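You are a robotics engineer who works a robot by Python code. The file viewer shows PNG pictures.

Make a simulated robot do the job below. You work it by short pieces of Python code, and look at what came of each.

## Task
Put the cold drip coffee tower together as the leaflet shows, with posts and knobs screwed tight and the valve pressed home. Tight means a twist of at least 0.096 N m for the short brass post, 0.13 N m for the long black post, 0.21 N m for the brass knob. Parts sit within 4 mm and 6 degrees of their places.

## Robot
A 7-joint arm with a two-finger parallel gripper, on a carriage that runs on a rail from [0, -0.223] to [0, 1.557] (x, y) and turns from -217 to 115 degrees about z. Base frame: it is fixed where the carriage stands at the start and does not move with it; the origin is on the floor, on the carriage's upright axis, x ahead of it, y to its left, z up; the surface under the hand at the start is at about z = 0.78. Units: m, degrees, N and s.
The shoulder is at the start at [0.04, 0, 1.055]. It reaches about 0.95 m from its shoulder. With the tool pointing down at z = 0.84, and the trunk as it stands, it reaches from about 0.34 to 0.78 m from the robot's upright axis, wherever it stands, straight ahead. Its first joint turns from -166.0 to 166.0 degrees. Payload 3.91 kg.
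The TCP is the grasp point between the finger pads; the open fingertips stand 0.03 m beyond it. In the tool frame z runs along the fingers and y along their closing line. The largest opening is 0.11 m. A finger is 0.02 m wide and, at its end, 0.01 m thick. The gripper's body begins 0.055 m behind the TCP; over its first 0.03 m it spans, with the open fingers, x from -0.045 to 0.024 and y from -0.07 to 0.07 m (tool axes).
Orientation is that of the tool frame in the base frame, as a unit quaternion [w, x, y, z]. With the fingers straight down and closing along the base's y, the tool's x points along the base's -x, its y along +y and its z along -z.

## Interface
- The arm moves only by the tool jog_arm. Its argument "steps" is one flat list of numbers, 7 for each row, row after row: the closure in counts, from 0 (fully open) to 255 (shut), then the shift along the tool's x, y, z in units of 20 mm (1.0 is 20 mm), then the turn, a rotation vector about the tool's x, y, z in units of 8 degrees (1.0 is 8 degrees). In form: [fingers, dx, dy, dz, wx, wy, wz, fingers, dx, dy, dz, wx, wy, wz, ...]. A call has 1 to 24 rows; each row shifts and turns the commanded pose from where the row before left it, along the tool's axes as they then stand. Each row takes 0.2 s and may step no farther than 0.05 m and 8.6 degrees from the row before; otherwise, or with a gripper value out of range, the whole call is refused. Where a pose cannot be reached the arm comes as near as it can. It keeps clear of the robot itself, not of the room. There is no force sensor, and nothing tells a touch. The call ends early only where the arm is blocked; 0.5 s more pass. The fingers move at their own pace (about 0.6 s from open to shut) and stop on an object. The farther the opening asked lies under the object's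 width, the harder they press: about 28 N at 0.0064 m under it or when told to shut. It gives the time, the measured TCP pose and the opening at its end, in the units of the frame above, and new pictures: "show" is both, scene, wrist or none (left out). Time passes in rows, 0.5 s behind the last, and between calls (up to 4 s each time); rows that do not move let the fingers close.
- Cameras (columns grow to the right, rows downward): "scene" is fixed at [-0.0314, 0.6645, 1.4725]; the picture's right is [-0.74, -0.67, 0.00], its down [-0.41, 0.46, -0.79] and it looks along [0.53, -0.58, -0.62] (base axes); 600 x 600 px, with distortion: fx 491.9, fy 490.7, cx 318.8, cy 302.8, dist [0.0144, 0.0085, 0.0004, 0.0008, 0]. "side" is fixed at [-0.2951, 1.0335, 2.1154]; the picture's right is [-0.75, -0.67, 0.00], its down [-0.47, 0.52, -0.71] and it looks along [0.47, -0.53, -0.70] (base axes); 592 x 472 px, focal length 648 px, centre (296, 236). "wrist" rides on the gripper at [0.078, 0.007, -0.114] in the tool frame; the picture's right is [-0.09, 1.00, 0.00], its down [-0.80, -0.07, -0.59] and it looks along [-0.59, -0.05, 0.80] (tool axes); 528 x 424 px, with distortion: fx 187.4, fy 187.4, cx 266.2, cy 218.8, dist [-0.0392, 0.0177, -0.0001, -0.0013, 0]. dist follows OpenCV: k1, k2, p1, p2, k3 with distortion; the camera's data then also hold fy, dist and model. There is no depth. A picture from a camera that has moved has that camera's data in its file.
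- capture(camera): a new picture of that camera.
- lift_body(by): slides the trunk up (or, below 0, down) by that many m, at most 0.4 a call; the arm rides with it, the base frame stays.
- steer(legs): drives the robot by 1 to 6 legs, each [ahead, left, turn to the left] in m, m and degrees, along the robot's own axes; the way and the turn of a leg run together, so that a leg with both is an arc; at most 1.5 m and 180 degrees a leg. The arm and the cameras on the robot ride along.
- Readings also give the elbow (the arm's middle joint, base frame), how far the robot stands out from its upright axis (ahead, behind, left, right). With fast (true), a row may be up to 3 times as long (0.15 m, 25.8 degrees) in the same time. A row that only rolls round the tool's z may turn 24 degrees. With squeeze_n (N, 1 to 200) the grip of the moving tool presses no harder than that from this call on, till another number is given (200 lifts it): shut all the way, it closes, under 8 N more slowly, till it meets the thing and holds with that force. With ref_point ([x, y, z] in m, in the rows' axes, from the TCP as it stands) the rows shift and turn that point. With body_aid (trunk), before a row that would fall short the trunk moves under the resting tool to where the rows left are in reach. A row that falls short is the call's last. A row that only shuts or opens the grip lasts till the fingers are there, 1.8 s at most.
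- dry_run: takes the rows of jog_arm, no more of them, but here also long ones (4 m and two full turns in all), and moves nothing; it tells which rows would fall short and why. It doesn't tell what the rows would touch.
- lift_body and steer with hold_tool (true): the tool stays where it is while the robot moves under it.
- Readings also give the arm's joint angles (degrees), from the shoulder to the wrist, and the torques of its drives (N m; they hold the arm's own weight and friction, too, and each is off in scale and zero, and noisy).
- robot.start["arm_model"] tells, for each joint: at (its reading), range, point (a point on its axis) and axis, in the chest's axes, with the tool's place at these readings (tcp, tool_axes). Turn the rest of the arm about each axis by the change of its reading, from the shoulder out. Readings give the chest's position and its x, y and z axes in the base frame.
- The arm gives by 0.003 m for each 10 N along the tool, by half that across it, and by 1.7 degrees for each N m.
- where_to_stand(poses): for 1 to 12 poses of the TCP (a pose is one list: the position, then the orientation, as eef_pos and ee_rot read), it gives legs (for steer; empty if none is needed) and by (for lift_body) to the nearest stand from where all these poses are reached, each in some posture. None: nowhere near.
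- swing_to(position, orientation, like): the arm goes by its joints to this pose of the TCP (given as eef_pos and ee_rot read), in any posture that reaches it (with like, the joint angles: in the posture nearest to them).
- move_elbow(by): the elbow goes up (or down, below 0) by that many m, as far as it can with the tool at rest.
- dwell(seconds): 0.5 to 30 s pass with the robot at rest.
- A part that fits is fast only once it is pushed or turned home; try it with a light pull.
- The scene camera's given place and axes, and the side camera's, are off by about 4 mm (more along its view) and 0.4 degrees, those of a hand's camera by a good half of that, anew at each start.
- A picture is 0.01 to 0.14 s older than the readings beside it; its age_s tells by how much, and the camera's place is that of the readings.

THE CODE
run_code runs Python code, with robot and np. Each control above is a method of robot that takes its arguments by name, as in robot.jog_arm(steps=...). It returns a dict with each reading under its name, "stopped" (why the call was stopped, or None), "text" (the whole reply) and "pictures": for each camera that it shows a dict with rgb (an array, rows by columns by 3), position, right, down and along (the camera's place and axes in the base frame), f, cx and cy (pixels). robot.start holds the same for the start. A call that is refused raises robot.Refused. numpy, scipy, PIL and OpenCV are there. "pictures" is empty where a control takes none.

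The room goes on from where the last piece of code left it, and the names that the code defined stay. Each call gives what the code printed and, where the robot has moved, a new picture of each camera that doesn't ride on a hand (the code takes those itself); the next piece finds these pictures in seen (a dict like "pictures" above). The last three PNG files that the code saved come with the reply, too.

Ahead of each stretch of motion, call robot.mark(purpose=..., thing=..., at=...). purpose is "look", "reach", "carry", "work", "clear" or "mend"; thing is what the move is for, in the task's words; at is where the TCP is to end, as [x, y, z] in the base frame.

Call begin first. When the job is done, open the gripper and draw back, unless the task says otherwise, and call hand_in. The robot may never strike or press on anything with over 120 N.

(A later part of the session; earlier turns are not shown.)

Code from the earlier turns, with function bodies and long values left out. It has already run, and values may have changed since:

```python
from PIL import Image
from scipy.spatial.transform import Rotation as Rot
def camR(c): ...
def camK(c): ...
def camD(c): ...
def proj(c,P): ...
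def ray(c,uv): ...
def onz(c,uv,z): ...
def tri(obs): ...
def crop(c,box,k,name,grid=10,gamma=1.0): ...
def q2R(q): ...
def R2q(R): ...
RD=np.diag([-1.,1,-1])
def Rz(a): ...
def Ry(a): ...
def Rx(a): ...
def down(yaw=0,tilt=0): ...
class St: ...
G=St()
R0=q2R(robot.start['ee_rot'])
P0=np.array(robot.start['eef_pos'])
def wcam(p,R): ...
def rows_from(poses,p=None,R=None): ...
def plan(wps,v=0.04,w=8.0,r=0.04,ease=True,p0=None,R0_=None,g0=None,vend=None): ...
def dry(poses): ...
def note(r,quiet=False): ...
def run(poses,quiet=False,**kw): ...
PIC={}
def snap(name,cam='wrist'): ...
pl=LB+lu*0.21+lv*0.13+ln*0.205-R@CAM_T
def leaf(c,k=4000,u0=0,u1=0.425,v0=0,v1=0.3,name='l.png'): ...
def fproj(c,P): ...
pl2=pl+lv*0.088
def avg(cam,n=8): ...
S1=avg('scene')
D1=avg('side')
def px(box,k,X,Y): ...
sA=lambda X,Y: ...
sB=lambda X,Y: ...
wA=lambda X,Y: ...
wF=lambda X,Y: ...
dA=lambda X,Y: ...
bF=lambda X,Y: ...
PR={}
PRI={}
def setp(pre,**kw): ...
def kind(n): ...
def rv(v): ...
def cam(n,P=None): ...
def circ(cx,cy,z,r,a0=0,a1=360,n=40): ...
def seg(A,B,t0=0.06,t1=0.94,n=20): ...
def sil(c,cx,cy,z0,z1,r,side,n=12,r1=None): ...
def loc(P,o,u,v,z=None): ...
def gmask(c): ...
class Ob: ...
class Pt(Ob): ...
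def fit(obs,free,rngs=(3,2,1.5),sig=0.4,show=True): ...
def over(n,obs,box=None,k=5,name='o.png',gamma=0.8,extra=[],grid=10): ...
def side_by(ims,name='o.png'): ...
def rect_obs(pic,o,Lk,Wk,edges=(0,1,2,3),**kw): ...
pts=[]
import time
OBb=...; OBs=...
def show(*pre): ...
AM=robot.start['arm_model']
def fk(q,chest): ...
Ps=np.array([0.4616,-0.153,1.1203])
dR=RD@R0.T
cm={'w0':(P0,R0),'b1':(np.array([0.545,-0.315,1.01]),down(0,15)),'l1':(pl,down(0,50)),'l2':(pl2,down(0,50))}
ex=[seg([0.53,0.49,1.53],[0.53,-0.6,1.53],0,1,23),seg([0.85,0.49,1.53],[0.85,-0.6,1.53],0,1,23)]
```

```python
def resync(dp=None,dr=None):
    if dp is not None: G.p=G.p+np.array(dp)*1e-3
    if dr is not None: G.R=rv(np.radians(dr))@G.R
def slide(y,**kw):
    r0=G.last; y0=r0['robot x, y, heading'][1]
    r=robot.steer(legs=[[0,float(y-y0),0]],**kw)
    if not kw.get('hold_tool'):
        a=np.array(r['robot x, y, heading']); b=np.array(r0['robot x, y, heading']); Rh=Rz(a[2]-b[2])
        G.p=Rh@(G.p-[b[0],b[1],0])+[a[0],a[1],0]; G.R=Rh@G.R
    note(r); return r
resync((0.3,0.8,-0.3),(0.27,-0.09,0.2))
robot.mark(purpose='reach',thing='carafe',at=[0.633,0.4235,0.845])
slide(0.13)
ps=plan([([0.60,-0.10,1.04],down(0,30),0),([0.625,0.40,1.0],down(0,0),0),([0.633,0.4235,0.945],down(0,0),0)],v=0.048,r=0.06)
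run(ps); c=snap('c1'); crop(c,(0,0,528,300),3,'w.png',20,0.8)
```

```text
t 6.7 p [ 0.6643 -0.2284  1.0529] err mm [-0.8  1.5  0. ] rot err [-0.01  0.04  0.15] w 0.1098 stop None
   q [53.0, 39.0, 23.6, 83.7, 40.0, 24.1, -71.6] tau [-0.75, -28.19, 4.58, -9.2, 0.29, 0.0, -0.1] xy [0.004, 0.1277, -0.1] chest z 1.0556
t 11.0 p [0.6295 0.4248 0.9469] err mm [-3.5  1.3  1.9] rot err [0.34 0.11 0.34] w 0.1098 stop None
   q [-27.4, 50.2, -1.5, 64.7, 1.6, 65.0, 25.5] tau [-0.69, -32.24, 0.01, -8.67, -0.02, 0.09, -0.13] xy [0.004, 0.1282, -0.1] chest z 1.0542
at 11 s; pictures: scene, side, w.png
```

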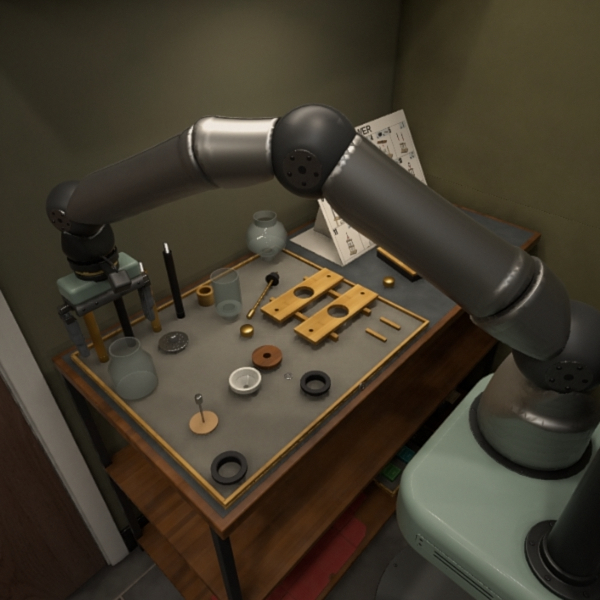

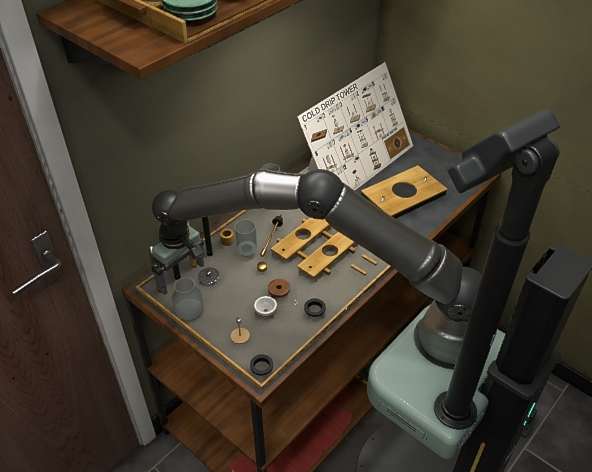

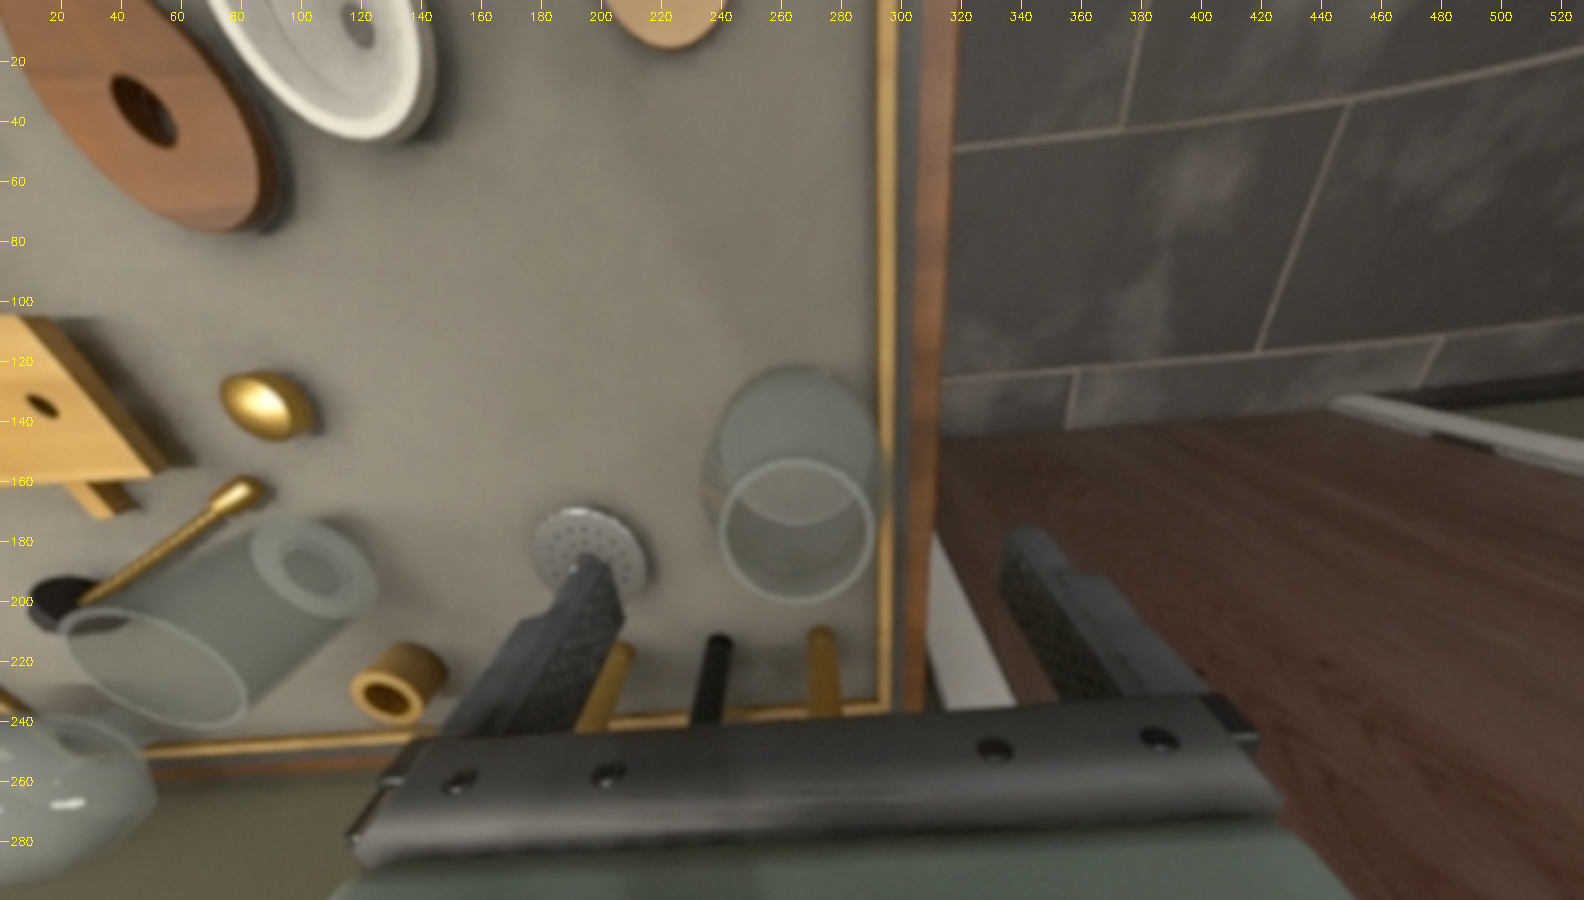

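```python
def addpic(n,st=0.0007,sr=0.1):
    for i in range(6): PR[f'{n}#{i}']=0.; PRI[f'{n}#{i}']=(0.,st if i<3 else np.radians(sr))
for n in('w0','b1','c1'): addpic(n)
def C(o,zk='z',rk='r',a0=0,a1=360,n=40): return lambda P,c:circ(P[o+'.x'],P[o+'.y'],P[o+'.'+zk],P[o+'.'+rk],a0,a1,n)
def facing(c,x,y): return np.degrees(np.arctan2(c['position'][1]-y,c['position'][0]-x))
def Cn(o,pic,zk,rk,half=80,far=False,n=24):
    a=facing(cam(pic),PR[o+'.x'],PR[o+'.y'])+(180 if far else 0); return C(o,zk,rk,a-half,a+half,n)
def SIL(o,z0,z1,rk,s,n=12): return lambda P,c:sil(c,P[o+'.x'],P[o+'.y'],z0,z1,P[o+'.'+rk],s,n)
setp('car',x=0.633,y=0.4235,z=0.885,r=0.026,R=0.037,zb=0.785)
setp('cyl',x=0.660,y=0.178,z=0.895,r=0.028)
setp('lid',x=0.4995,y=0.219,z=0.803,r=0.030,rh=0.007)
setp('fun',x=0.4795,y=0.2915,z=0.809,r=0.028)
setp('fil',x=0.48,y=0.39,z=0.788,r=0.025); q_=onz(cam('S1'),[px((60,230),5,718,962)],0.788)[0]; setp('fil',x=q_[0],y=q_[1])
OBp=[]
for n in('S1','D1','c1'): OBp+=[Ob(n,C('car'),pol='ridge',thr=0.7,tag='car')]
for n in('S1','D1','c1','w0'): OBp+=[Ob(n,C('cyl'),pol='ridge',thr=0.7,tag='cyl'),Ob(n,C('fun'),pol='ridge',thr=2,tag='fun'),Ob(n,Cn('lid',n,'z','r',far=True),ch=(1,0,-1),tag='lid'),Ob(n,Cn('lid',n,'z','rh',half=80,n=12),ch=(1,0,0),tag='lid')]
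for n in('S1','D1','c1'): OBp+=[Ob(n,C('fil'),ch=(1,0,-1),tag='fil')]
fit(OBp,['car.x','car.y','car.z','car.r','cyl.','lid.','fun.','fil.','c1#'],rngs=(3,2))
pts+=[Pt('c1',lambda P,c:np.array([[P['ptsh2hL.x'],P['ptsh2hL.y'],P['ptsh2hL.z']]]),px((0,0),3,43,406))]
ALLF=['W.','S.','D.','base.','sh1.x','sh1.y','sh1.z','sh1.a','sh1.L','sh1.W','sh1.r','sh2.','car.x','car.y','car.z','car.r','cyl.','lid.','fun.','fil.','c1#','w0#','b1#']+[k for k in PR if k.startswith('pt')]
t0=time.time(); fit(OBb+OBs+pts+OBp,ALLF,rngs=(1.5,),show=False); print(time.time()-t0)
show('W.','S.','D.','base','sh','car','cyl','lid','fun','fil','c1#','w0#','b1#')
OBc=[]
for n in('S1','D1','c1'): OBc+=[Ob(n,SIL('car',0.795,0.84,'R',s),thr=1.5) for s in(-1,1)]+[Ob(n,Cn('car',n,'zb','R'),thr=2)]
fit(OBc,['car.R','car.zb'],rngs=(2,1.5))
side_by([over('c1',OBp+OBc,(0,0,320,260),4,None),over('S1',OBp+OBc,(95,325,170,410),7,None)])
```

```text
car.x=627.7(0.4) car.y=424.3(0.2) car.z=889.2(0.4) car.r=24.3(0.1) cyl.x=659.7(0.2) cyl.y=176.9(0.2) cyl.z=893.9(0.2) cyl.r=27.6(0.1) lid.x=498.1(0.1) lid.y=219.2(0.1) lid.z=803.9(0.3) lid.r=28.1(0.2) lid.rh=8.0(0.2) fun.x=480.1(0.1) fun.y=291.0(0.1) fun.z=808.5(0.1) fun.r=26.9(0.1) fil.x=468.1(0.2) fil.y=396.4(0.2) fil.z=794.0(0.4) fil.r=24.1(0.1)
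  D1 195 med|r| 0.12;  S1 196 med|r| 0.09;  c1 130 med|r| 0.11;  w0 102 med|r| 0.12;
8.152482509613037
W.0=-0.6 W.1=-0.9 W.2=-0.7 W.3=-1.7 W.4=3.4 W.5=1.5 S.0=1.9 S.1=1.7 S.2=0.4 S.3=-0.4 S.4=-5.3 S.5=-1.9 D.0=-5.3 D.1=4.8 D.2=1.6 D.3=-3.7 D.4=-1.9 D.5=-3.9 base.x=477.3 base.y=-333.1 base.z=801.9 base.a=-269.0 base.L=232.9 base.W=142.5 base.r=38.0 sh1.x=479.1 sh1.y=28.4 sh1.z=810.0 sh1.a=-0.4 sh1.L=210.5 sh1.W=60.2 sh1.r=22.7 sh1.h=85.0 sh2.x=578.7 sh2.y=28.3 sh2.z=810.2 sh2.a=-1.0 w0#0=0.1 w0#1=-0.5 w0#2=0.5 w0#3=-0.2 w0#4=1.4 w0#5=-0.5 b1#0=-0.3 b1#1=-0.0 b1#2=0.3 b1#3=0.8 b1#4=0.4 b1#5=0.5 c1#0=0.2 c1#1=0.5 c1#2=-0.9 c1#3=-0.8 c1#4=-1.3 c1#5=0.1 car.x=628.1 car.y=423.8 car.z=888.4 car.r=24.5 car.R=37.0 car.zb=785.0 cyl.x=660.1 cyl.y=176.1 cyl.z=893.8 cyl.r=27.6 lid.x=498.3 lid.y=218.1 lid.z=803.4 lid.r=28.2 lid.rh=7.9 fun.x=480.2 fun.y=290.1 fun.z=808.1 fun.r=26.9 fil.x=468.2 fil.y=395.5 fil.z=793.2 fil.r=24.1
car.R=37.8(0.1) car.zb=789.7(0.3)
  D1 41 med|r| 0.06;  S1 42 med|r| 0.13;  c1 42 med|r| 0.36;
at 11 s; pictures: o.png
```

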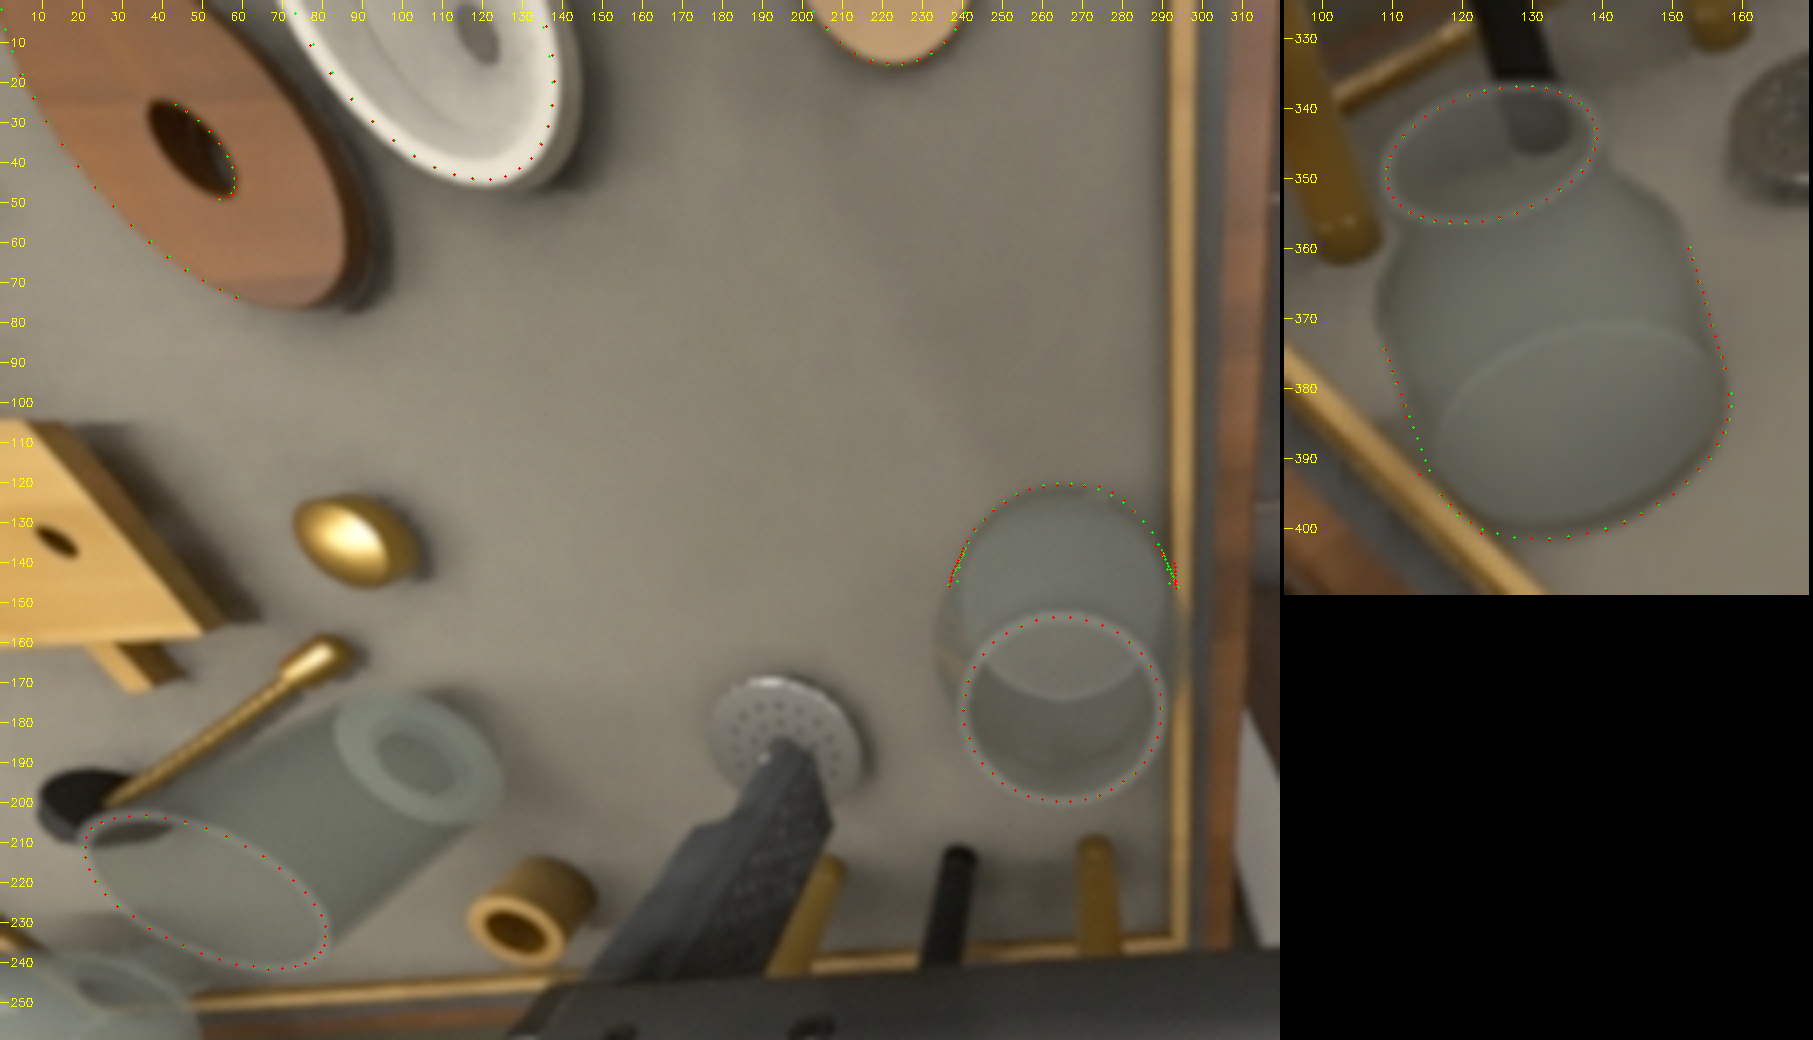

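```python
def mount():
    cs=[c for n,c in PIC.items() if kind(n)=='W']
    Rm=Rot.from_matrix(np.array([camR(c)@c['R'] for c in cs])).mean().as_matrix()
    Tm=np.mean([c['R'].T@(c['position']-c['p']) for c in cs],0)
    return Tm,Rm
def est(n):
    """best TCP pose at picture n: mean of the reading and of the camera's reported place"""
    c=PIC[n]; Tm,Rm=mount()
    Rc=Rot.from_matrix(camR(c).T@Rm).as_matrix(); R=Rot.from_matrix(np.array([Rc,c['R']])).mean().as_matrix()
    return 0.5*(c['position']-Rc@Tm+c['p']),R
def sync(n,a=1.0,ar=1.0):
    p_,R_=est(n); dp=p_-G.p; dr=Rot.from_matrix(R_@G.R.T).as_rotvec()
    print('sync dp',(dp*1e3).round(1),'dr',np.degrees(dr).round(2)); G.p=G.p+a*dp; G.R=rv(ar*dr)@G.R
def grip(g,**kw):
    return run([(G.p.copy(),G.R.copy(),g)],**kw)
def gc(w): return int(round(np.clip(255*(1-w/0.11),0,255)))
sync('c1')
robot.mark(purpose='reach',thing='carafe',at=[0.628,0.4238,0.85])
run(plan([([0.628,0.4238,0.85],down(),gc(0.096))],v=0.035)); snap('c2')
grip(255,squeeze_n=14); c=snap('c3')
side_by([crop(PIC['c2'],(130,60,400,260),3,None,20,0.8),crop(c,(130,60,400,260),3,None,20,0.8)])
```

```text
sync dp [-4.1  1.5  1.8] dr [0.28 0.14 0.3 ]
t 12.9 p [0.6272 0.4244 0.8494] err mm [-0.8  0.6 -0.6] rot err [-0.23 -0.23 -0.23] w 0.0962 stop None
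   q [-27.6, 57.2, -1.7, 67.8, 1.4, 54.9, 26.1] tau [-0.45, -33.92, 0.41, -8.2, -0.08, 0.07, -0.03] xy [0.004, 0.1282, -0.1] chest z 1.0542
t 14.4 p [0.6276 0.424  0.8497] err mm [-0.4  0.2 -0.3] rot err [-0.46 -0.11 -0.34] w 0.0751 stop None
   q [-27.7, 57.3, -1.8, 67.6, 1.3, 55.1, 26.2] tau [-3.12, -33.81, 1.64, -8.49, 0.28, 0.2, -0.13] xy [0.004, 0.1282, -0.1] chest z 1.0542
at 14 s; pictures: scene, side, o.png
```

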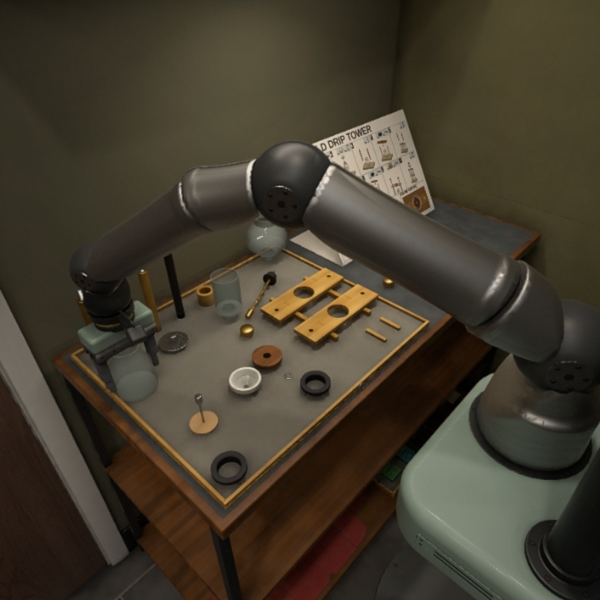

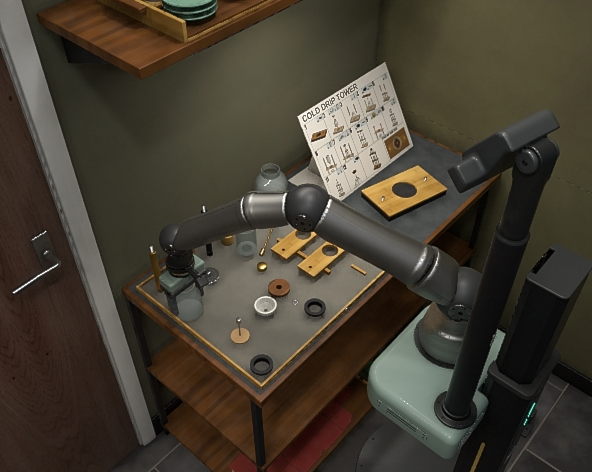

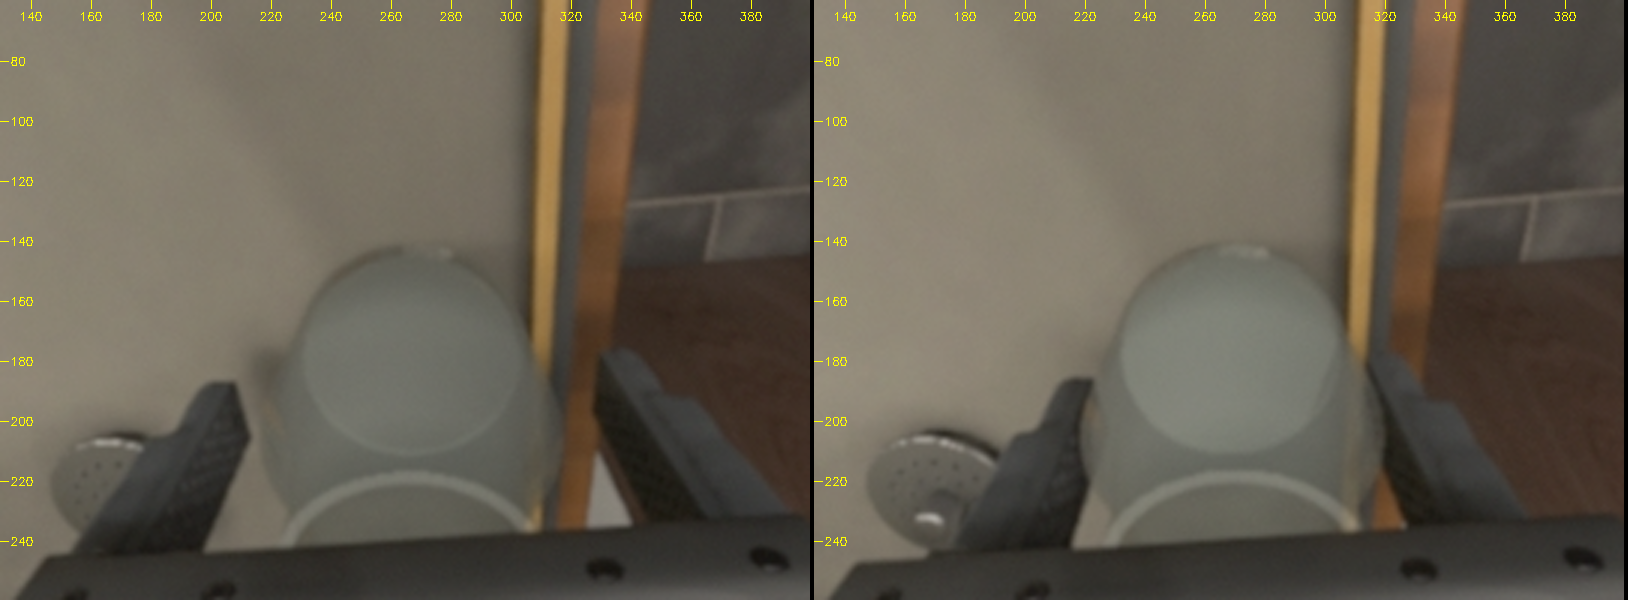

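```python
for n in('c2','c3'): addpic(n)
setp('carh',x=0.628,y=0.4255,z=0.8885,r=0.0245,R=0.0375)
o2=[Ob('c2',Cn('car','c2','z','r',half=75),pol='ridge',thr=.5)]
o3=[Ob('c3',Cn('carh','c3','z','r',half=75),pol='ridge',thr=.5)]
def tool(n,P):
    """TCP pose consistent with the fitted camera of picture n"""
    p_,R_=est(n); c=cam(n,P); P2={k:v for k,v in P.items() if k[:2]=='W.'}; c0=cam(n,P2)
    Tm,Rm=mount(); d=np.array([P[f'W.{i}'] for i in range(6)])
    Tt=Tm+Rm.T@d[:3]; Rt=rv(d[3:])@Rm; R=camR(c).T@Rt
    return c['position']-R@Tt,R
fit(o2+[o for o in OBp if o.tag=='car'],['car.x','car.y','car.z','car.r','c2#'],rngs=(3,2))
PR['carh.z']=PR['car.z'];PR['carh.r']=PR['car.r']
fit(o3,['carh.x','carh.y'],rngs=(3,2))
for n,o in(('c2','car'),('c3','carh')):
    p_,R_=tool(n,PR); print(n,p_,R_.T@(np.array([PR[o+'.x'],PR[o+'.y'],PR[o+'.z']])-p_)*1e3)
for o in OBb:o.ch=(.5,.5,0)
fit(OBb,['base.'])
ims=[]
for n in('l2','c2','c3'):
    c=cam(n);p_,R_=tool(n,PR);h=PIC[n]['width']/2
    ex=[p_+seg([x,s*h,0.03],[x,s*h,-0.05],0,1,17)@R_.T for x in(-.01,.01) for s in(-1,1)]+[p_+seg([.024,-.07,-.055],[.024,.07,-.055],0,1,15)@R_.T]
    ims.append(over(n,o2+o3,(150,165,390,260),7,None,0.6,ex))
Image.fromarray(np.vstack(ims)).save('o.png')
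```

```text
car.x=628.1(0.2) car.y=423.8(0.1) car.z=888.4(0.3) car.r=24.5(0.1)
  D1 40 med|r| 0.16;  S1 40 med|r| 0.09;  c1 40 med|r| 0.05;  c2 16 med|r| 0.20;
carh.x=628.2(0.1) carh.y=425.8(0.1)
  c3 16 med|r| 0.19;
c2 [0.6274 0.4245 0.8489] [ -0.7864  -0.9256 -39.5096]
c3 [0.6273 0.4236 0.8491] [ -1.0034   1.889  -39.3184]
base.x=477.3(0.1) base.y=-333.0(0.1) base.z=802.7(0.1) base.a=-269.5(1.1) base.L=231.7(0.2) base.W=141.5(0.2) base.r=38.6(0.1)
  D1 112 med|r| 0.07;  S1 112 med|r| 0.09;  b1 71 med|r| 0.11;  w0 112 med|r| 0.08;
at 14 s; pictures: o.png
```

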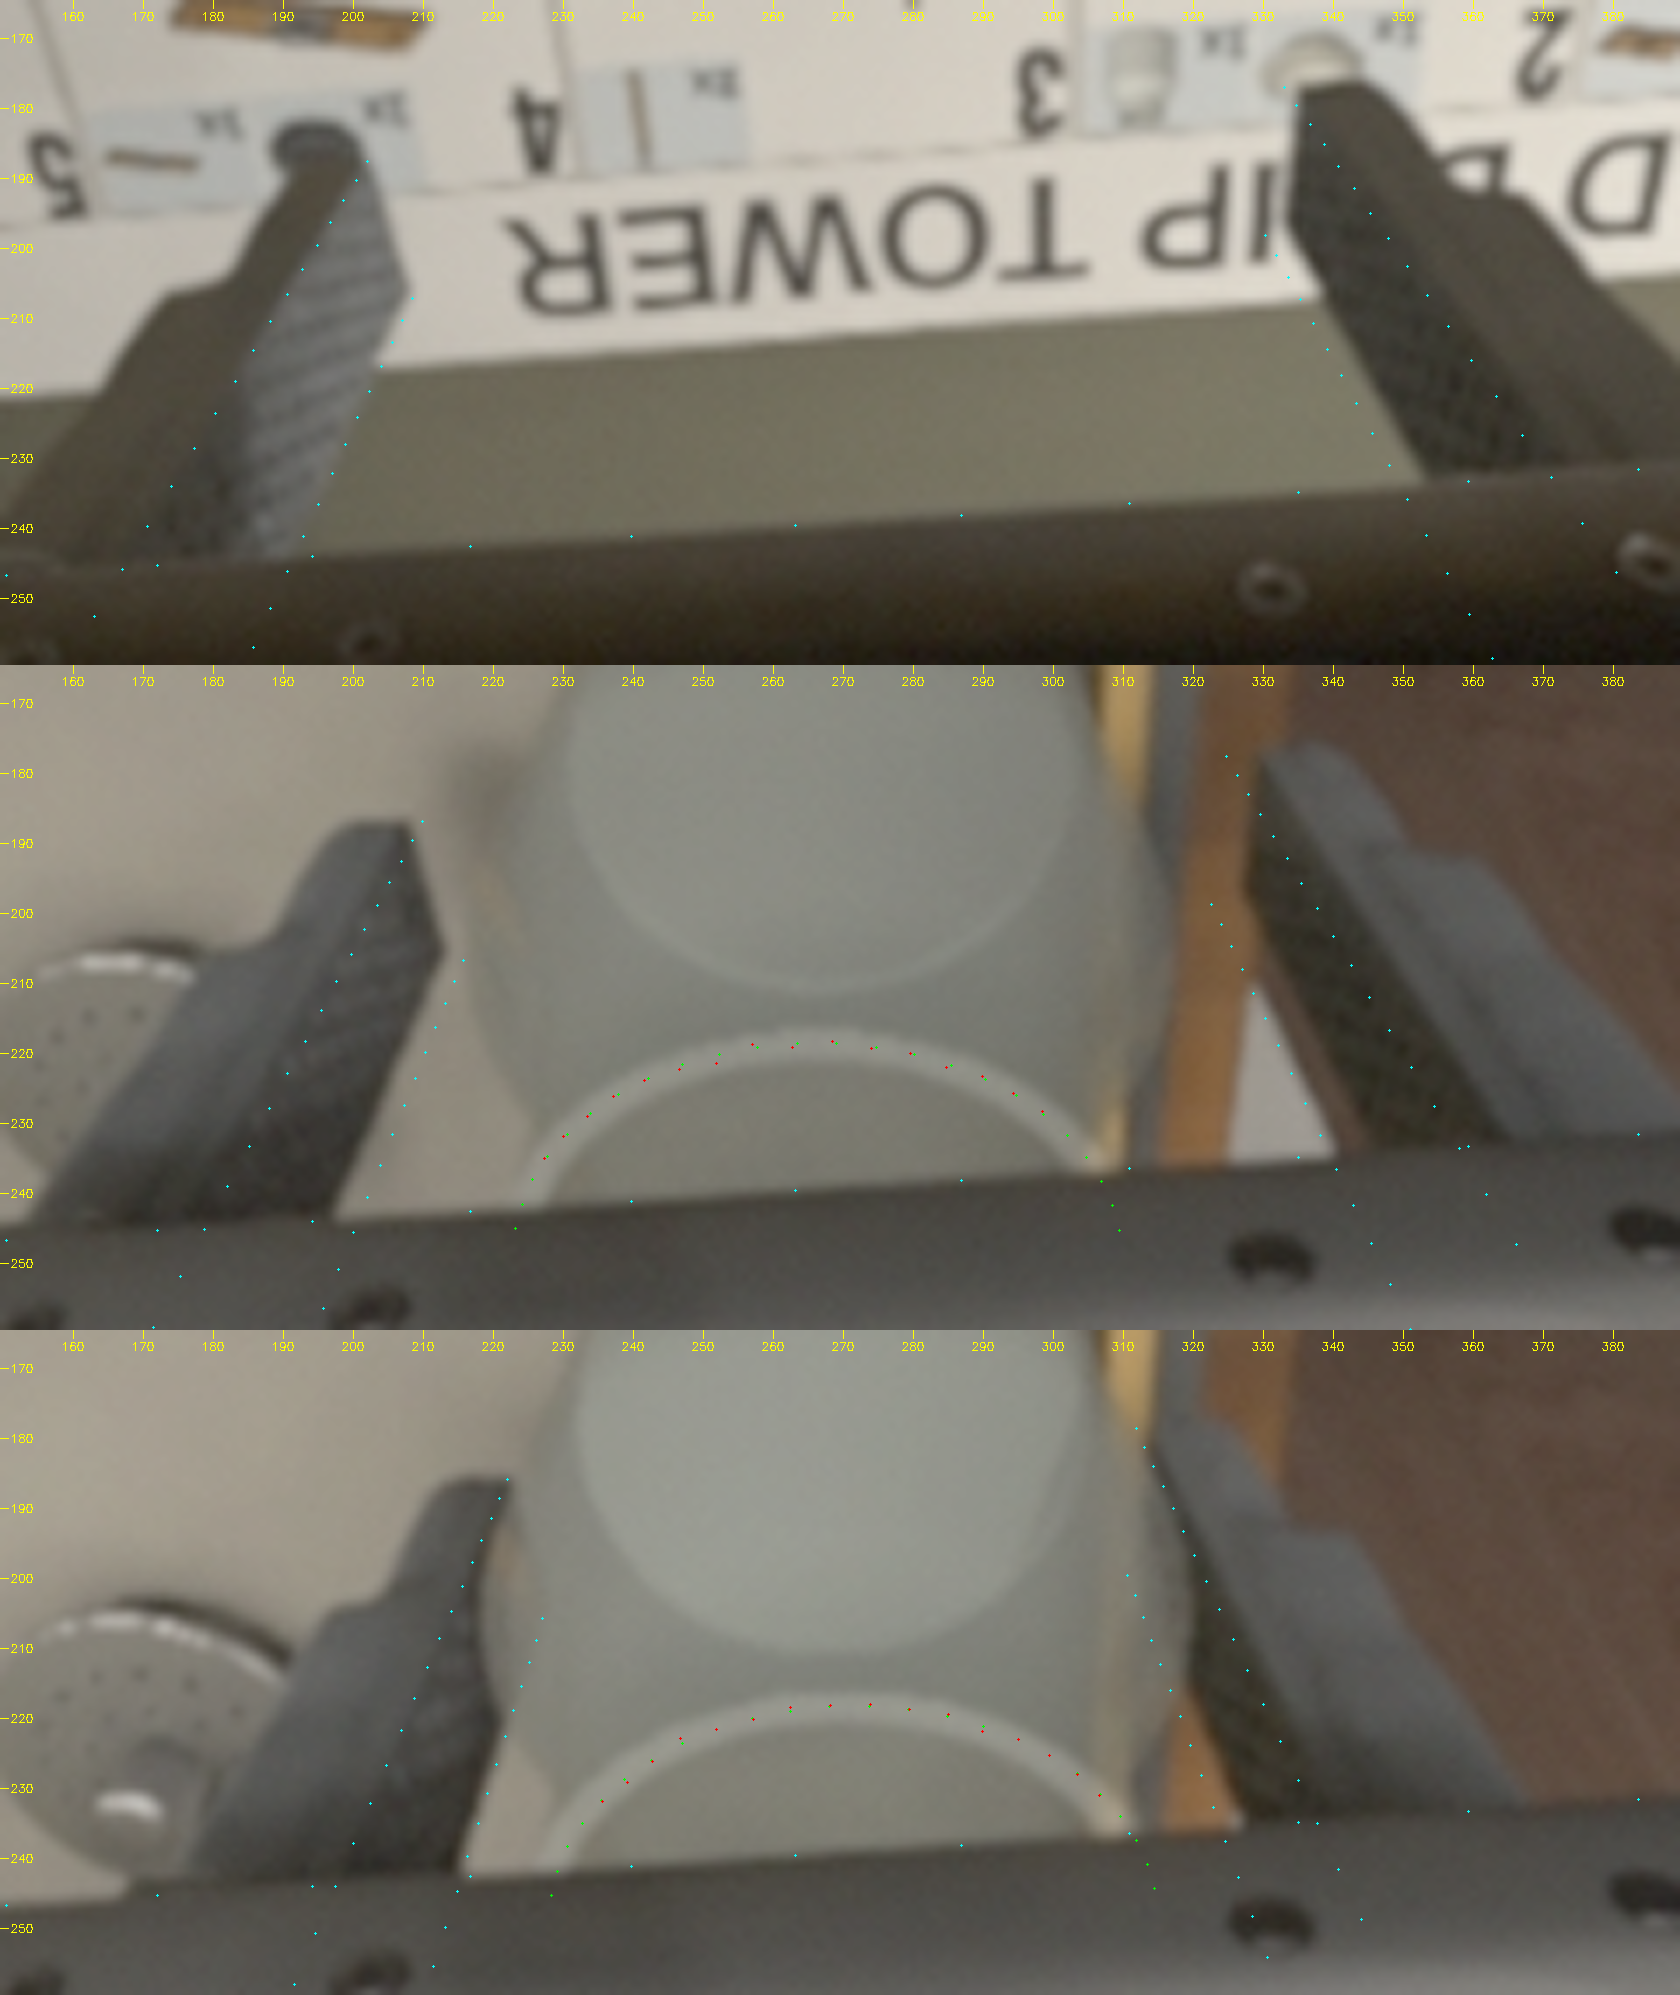

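```python
MT=list(mount())
def tool_c(P,c):
    d=np.array([P[f'W.{i}'] for i in range(6)]); Tt=MT[0]+MT[1].T@d[:3]; Rt=rv(d[3:])@MT[1]; R=camR(c).T@Rt
    return c['position']-R@Tt,R
def tool(n): return tool_c(PR,cam(n))
def inT(f):
    def g(P,c):
        p_,R_=tool_c(P,c); return p_+f(P)@R_.T
    return g
setp('fg',h=0.0565,x=-0.0095,bx=0.024)
OBf=[]
for n in('w0','b1','c1'):
    for s in(-1,1):
        OBf+=[Ob(n,inT(lambda P,s=s:seg([P['fg.x'],s*P['fg.h'],0.027],[P['fg.x'],s*P['fg.h'],-0.008],0,1,12)),mask=False,thr=6),Ob(n,inT(lambda P,s=s:seg([-.007,s*P['fg.h'],0.03],[.007,s*P['fg.h'],0.03],0,1,8)),mask=False,thr=6)]
    OBf+=[Ob(n,inT(lambda P:seg([P['fg.bx'],-.03,-.055],[P['fg.bx'],.03,-.055],0,1,16)),mask=False,thr=6)]
for n in('l1','l2'):
    for s in(-1,1):
        OBf+=[Ob(n,inT(lambda P,s=s:seg([P['fg.x'],s*P['fg.h'],0.027],[P['fg.x'],s*P['fg.h'],-0.008],0,1,12)),mask=False,thr=6)]
fit(OBf,['fg.'],rngs=(3,))
fit(OBb+OBs+pts+OBp+OBf+o2,ALLF+['fg.','c2#'],rngs=(1.5,),show=False)
show('W.','S.','D.','base','car.','fg')
fit(o3,['carh.x','carh.y'],rngs=(2,)); p_,R_=tool('c3'); HC=R_.T@(np.array([PR['carh.x'],PR['carh.y'],PR['car.z']])-p_); print(HC)
B=np.array([PR['base.x'],PR['base.y']])
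robot.mark(purpose='carry',thing='carafe',at=[B[0],B[1],0.861])
resync(None,(-0.23,-0.2,-0.23))
run(plan([([0.628,0.422,0.95],down()),([0.555,0.25,0.95],down()),([B[0],B[1],0.94],down()),([B[0],B[1],0.885],down())],v=0.045,r=0.05))
c=snap('c4'); crop(c,(100,40,440,260),5,'w.png',20,0.8)
```

```text
fg.h=56.6(0.1) fg.x=-11.0(0.2) fg.bx=23.9(0.0)
  b1 55 med|r| 0.24;  c1 38 med|r| 0.55;  l1 24 med|r| 1.00;  l2 17 med|r| 1.75;  w0 56 med|r| 0.18;
W.0=-1.5 W.1=-0.7 W.2=-1.3 W.3=-1.9 W.4=3.2 W.5=1.2 S.0=2.8 S.1=1.8 S.2=0.9 S.3=-1.4 S.4=-5.4 S.5=-1.6 D.0=-4.7 D.1=5.6 D.2=2.3 D.3=-4.6 D.4=-2.2 D.5=-3.6 base.x=476.6 base.y=-333.4 base.z=804.1 base.a=-269.6 base.L=231.0 base.W=141.1 base.r=38.5 car.x=627.5 car.y=422.6 car.z=888.9 car.r=24.5 car.R=37.8 car.zb=789.7 fg.h=56.0 fg.x=-8.9 fg.bx=23.7
carh.x=628.3(0.1) carh.y=425.0(0.1)
  c3 16 med|r| 0.12;
[-0.0011  0.0011 -0.0398]
t 19.6 p [ 0.4766 -0.3329  0.8839] err mm [-0.   0.5 -1.1] rot err [0.23 0.   0.23] w 0.075 stop None
   q [42.1, 51.6, -7.7, 73.4, 7.4, 55.7, -51.4] tau [-1.13, -33.94, -0.83, -8.77, -0.05, 0.1, 0.01] xy [0.004, 0.1282, -0.1] chest z 1.056
at 20 s; pictures: scene, side, w.png
```

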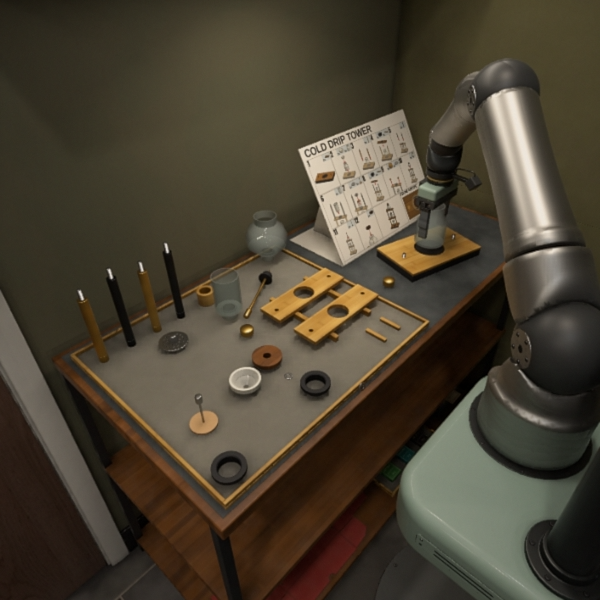

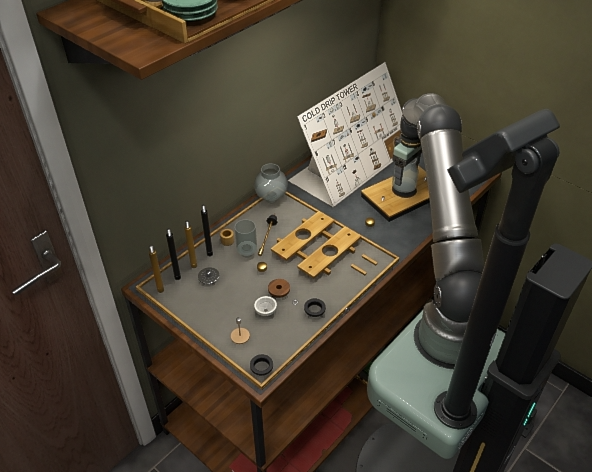

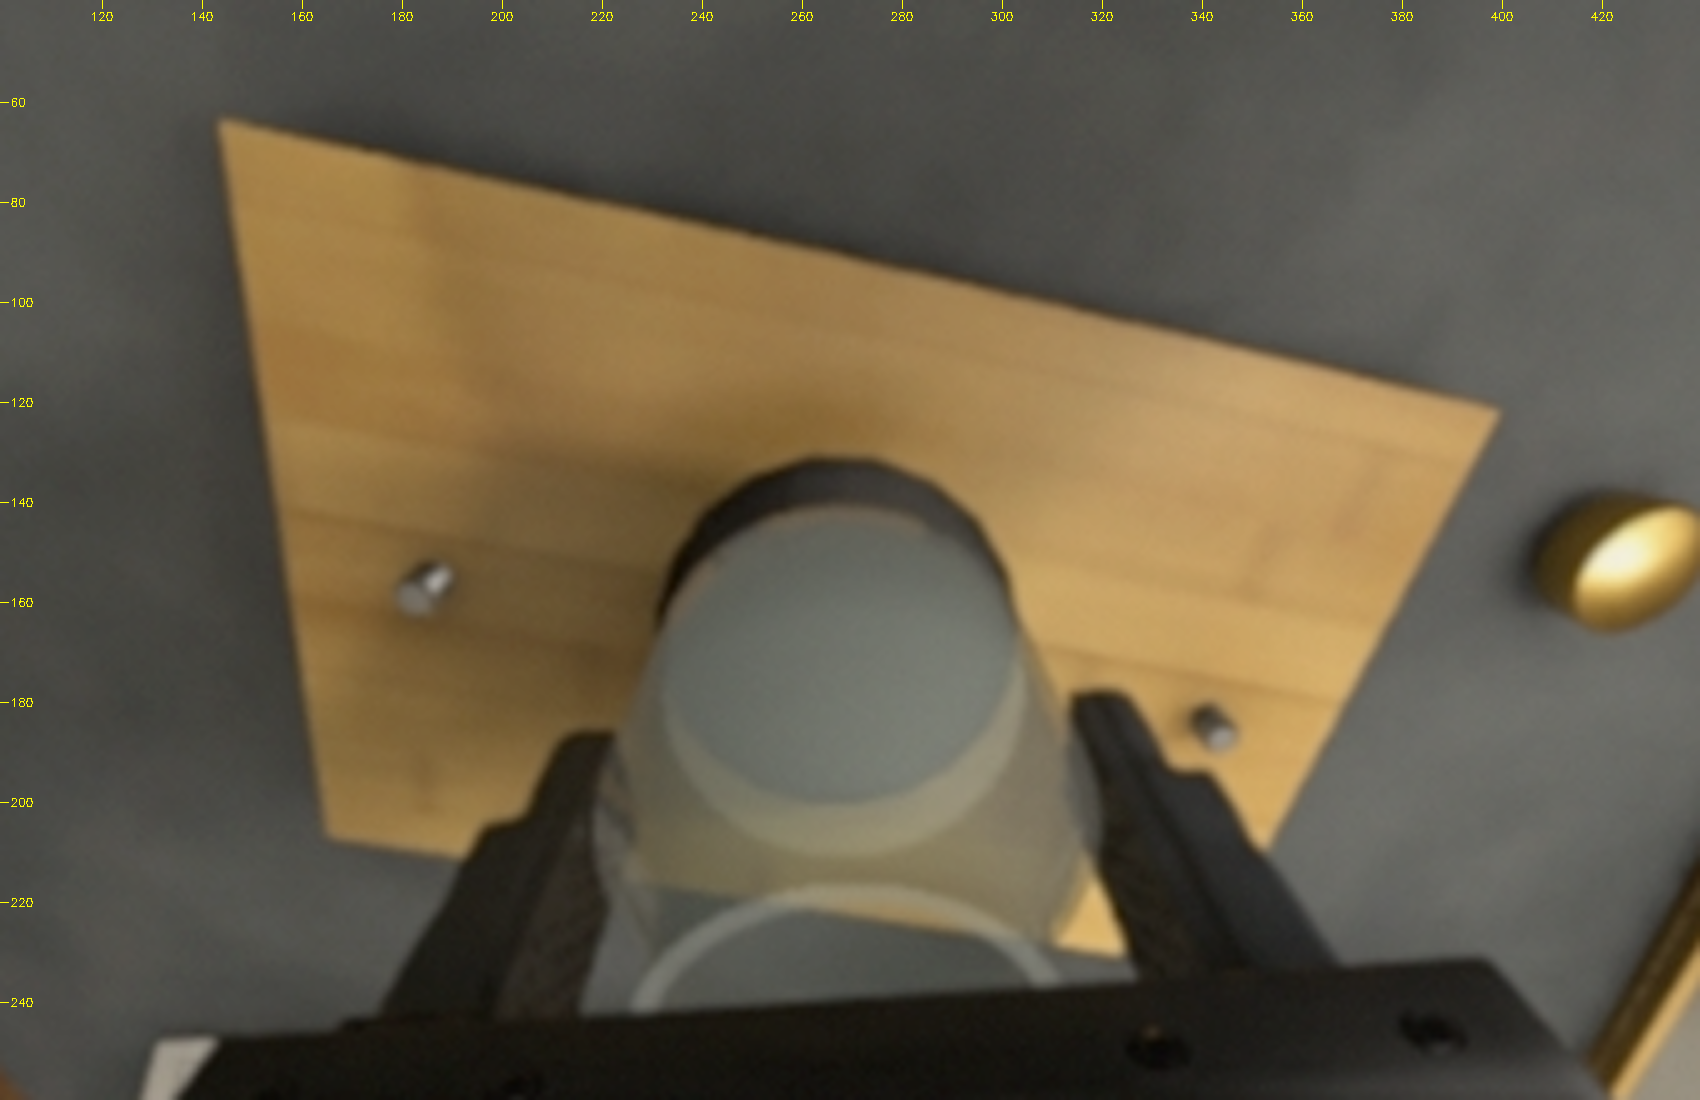

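```python
addpic('c4')
def setgamma(g):
    global GAM; GAM=g
    for n,c in PIC.items():
        c['m']=gmask(c); c['fl']=(128*(c['rgb']/128.)**g/g).astype(np.float32)
for g in(1,1.6,2.2):
    setgamma(g); out=[]
    for n in('w0','b1','c1','l1','l2'):
        ob=[o for i,o in enumerate(OBf) if o.pic==n and len(o.f(PR,cam(n)))==12]
        for o in ob:o.thr=1
        fit(ob,['fg.h'],rngs=(3,),show=False); out.append(round(PR['fg.h']*1e3,1))
    fit(OBb,['base.L','base.W','base.r'],rngs=(1.5,),show=False)
    print(g,out,end=' '); show('base.L','base.W','base.r')
```

```text
1 [56.1, 56.2, 56.1, 56.1, 56.1] base.L=231.0 base.W=141.1 base.r=38.5
1.6 [55.8, 55.9, 55.9, 55.9, 55.9] base.L=230.3 base.W=140.3 base.r=38.8
2.2 [55.6, 55.7, 55.7, 55.7, 55.8] base.L=229.8 base.W=139.7 base.r=39.1
at 20 s; pictures: none, as the robot has not moved
```

```python
setgamma(2.0)
_snap=snap
def snap(name,cam='wrist'):
    c=_snap(name,cam); c['m']=gmask(c) if cam=='wrist' else np.zeros(c['rgb'].shape[:2],np.uint8); c['fl']=(128*(c['rgb']/128.)**GAM/GAM).astype(np.float32)
    if cam=='wrist': addpic(name)
    return c
for o in OBb+OBs+OBp+OBf:
    if o.pol!='ridge': o.thr=1.5
    else: o.thr=min(o.thr,.5)
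    if o.ch==(1,0,-1): o.ch=(.7,.3,0)
PRI['base.L']=(0.230,0.0002);PRI['base.W']=(0.140,0.0002);PRI['sh1.L']=(0.210,0.0003);PRI['sh1.W']=(0.060,0.0003)
ob4=rect_obs('c4','base','base.L','base.W',edges=(0,1,2),ch=(.5,.5,0),thr=1.5)+[Ob('c4',Cn('base','c4','z','r',half=70),ch=(.5,.5,0),thr=1.5)]
fit(ob4,['c4#'],rngs=(4,2),show=False); OBb+=ob4
ALLF+=['fg.','c2#','c4#']
fit(OBb+OBs+pts+OBp+OBf+o2,ALLF,rngs=(1.5,),show=False)
show('W.','S.','D.','base','car.','fg','c4#','sh')
p_,R_=tool('c4'); print('tool',p_,Rot.from_matrix(R_@RD.T).as_rotvec(degrees=True))
setp('cb',x=p_[0],y=p_[1],z=p_[2]-0.057,r=0.034); setp('ct',x=p_[0],y=p_[1],z=p_[2]+0.0398,r=PR['car.r'])
ocb=[Ob('c4',Cn('cb','c4','z','r',half=95,far=True),ch=(.3,.4,.3),thr=.8,mask=False)]; oct_=[Ob('c4',Cn('ct','c4','z','r',half=60),pol='ridge',thr=.3)]
fit(ocb,['cb.x','cb.y','cb.r'],rngs=(4,2)); fit(oct_,['ct.x','ct.y'],rngs=(3,2))
ex=[circ(*loc(PR,'base',0,s*.085)[:2],z,0.003,n=12) for s in(-1,1) for z in(PR['base.z'],PR['base.z']+.012)]+[circ(PR['cb.x'],PR['cb.y'],p_[2]-.0605,0.0378,100,260,20)]
over('c4',ob4+ocb+oct_,(165,115,365,250),8,'o.png',0.8,ex)
```

```text
W.0=-1.7 W.1=-1.0 W.2=-1.3 W.3=-2.9 W.4=2.7 W.5=1.6 S.0=2.6 S.1=2.9 S.2=0.0 S.3=-1.9 S.4=-5.7 S.5=-1.5 D.0=-4.7 D.1=5.0 D.2=0.0 D.3=-4.0 D.4=-2.3 D.5=-3.2 base.x=476.2 base.y=-333.9 base.z=803.8 base.a=-269.2 base.L=230.0 base.W=139.8 base.r=39.0 sh1.x=478.1 sh1.y=27.5 sh1.z=810.5 sh1.a=-0.3 sh1.L=209.8 sh1.W=59.6 sh1.r=23.3 sh1.h=85.0 sh2.x=577.9 sh2.y=27.4 sh2.z=810.7 sh2.a=-0.9 car.x=627.6 car.y=422.8 car.z=888.0 car.r=24.5 car.R=37.8 car.zb=789.7 fg.h=55.4 fg.x=-7.9 fg.bx=24.5 c4#0=-0.1 c4#1=0.1 c4#2=-0.2 c4#3=-0.4 c4#4=0.2 c4#5=-0.2
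tool [ 0.4779 -0.3329  0.8846] [0.1447 0.1021 0.1969]
cb.x=478.8(0.3) cb.y=-333.0(0.1) cb.r=35.5(0.2)
  c4 24 med|r| 0.13;
ct.x=478.1(0.1) ct.y=-333.0(0.1)
  c4 21 med|r| 0.16;
at 20 s; pictures: o.png
```

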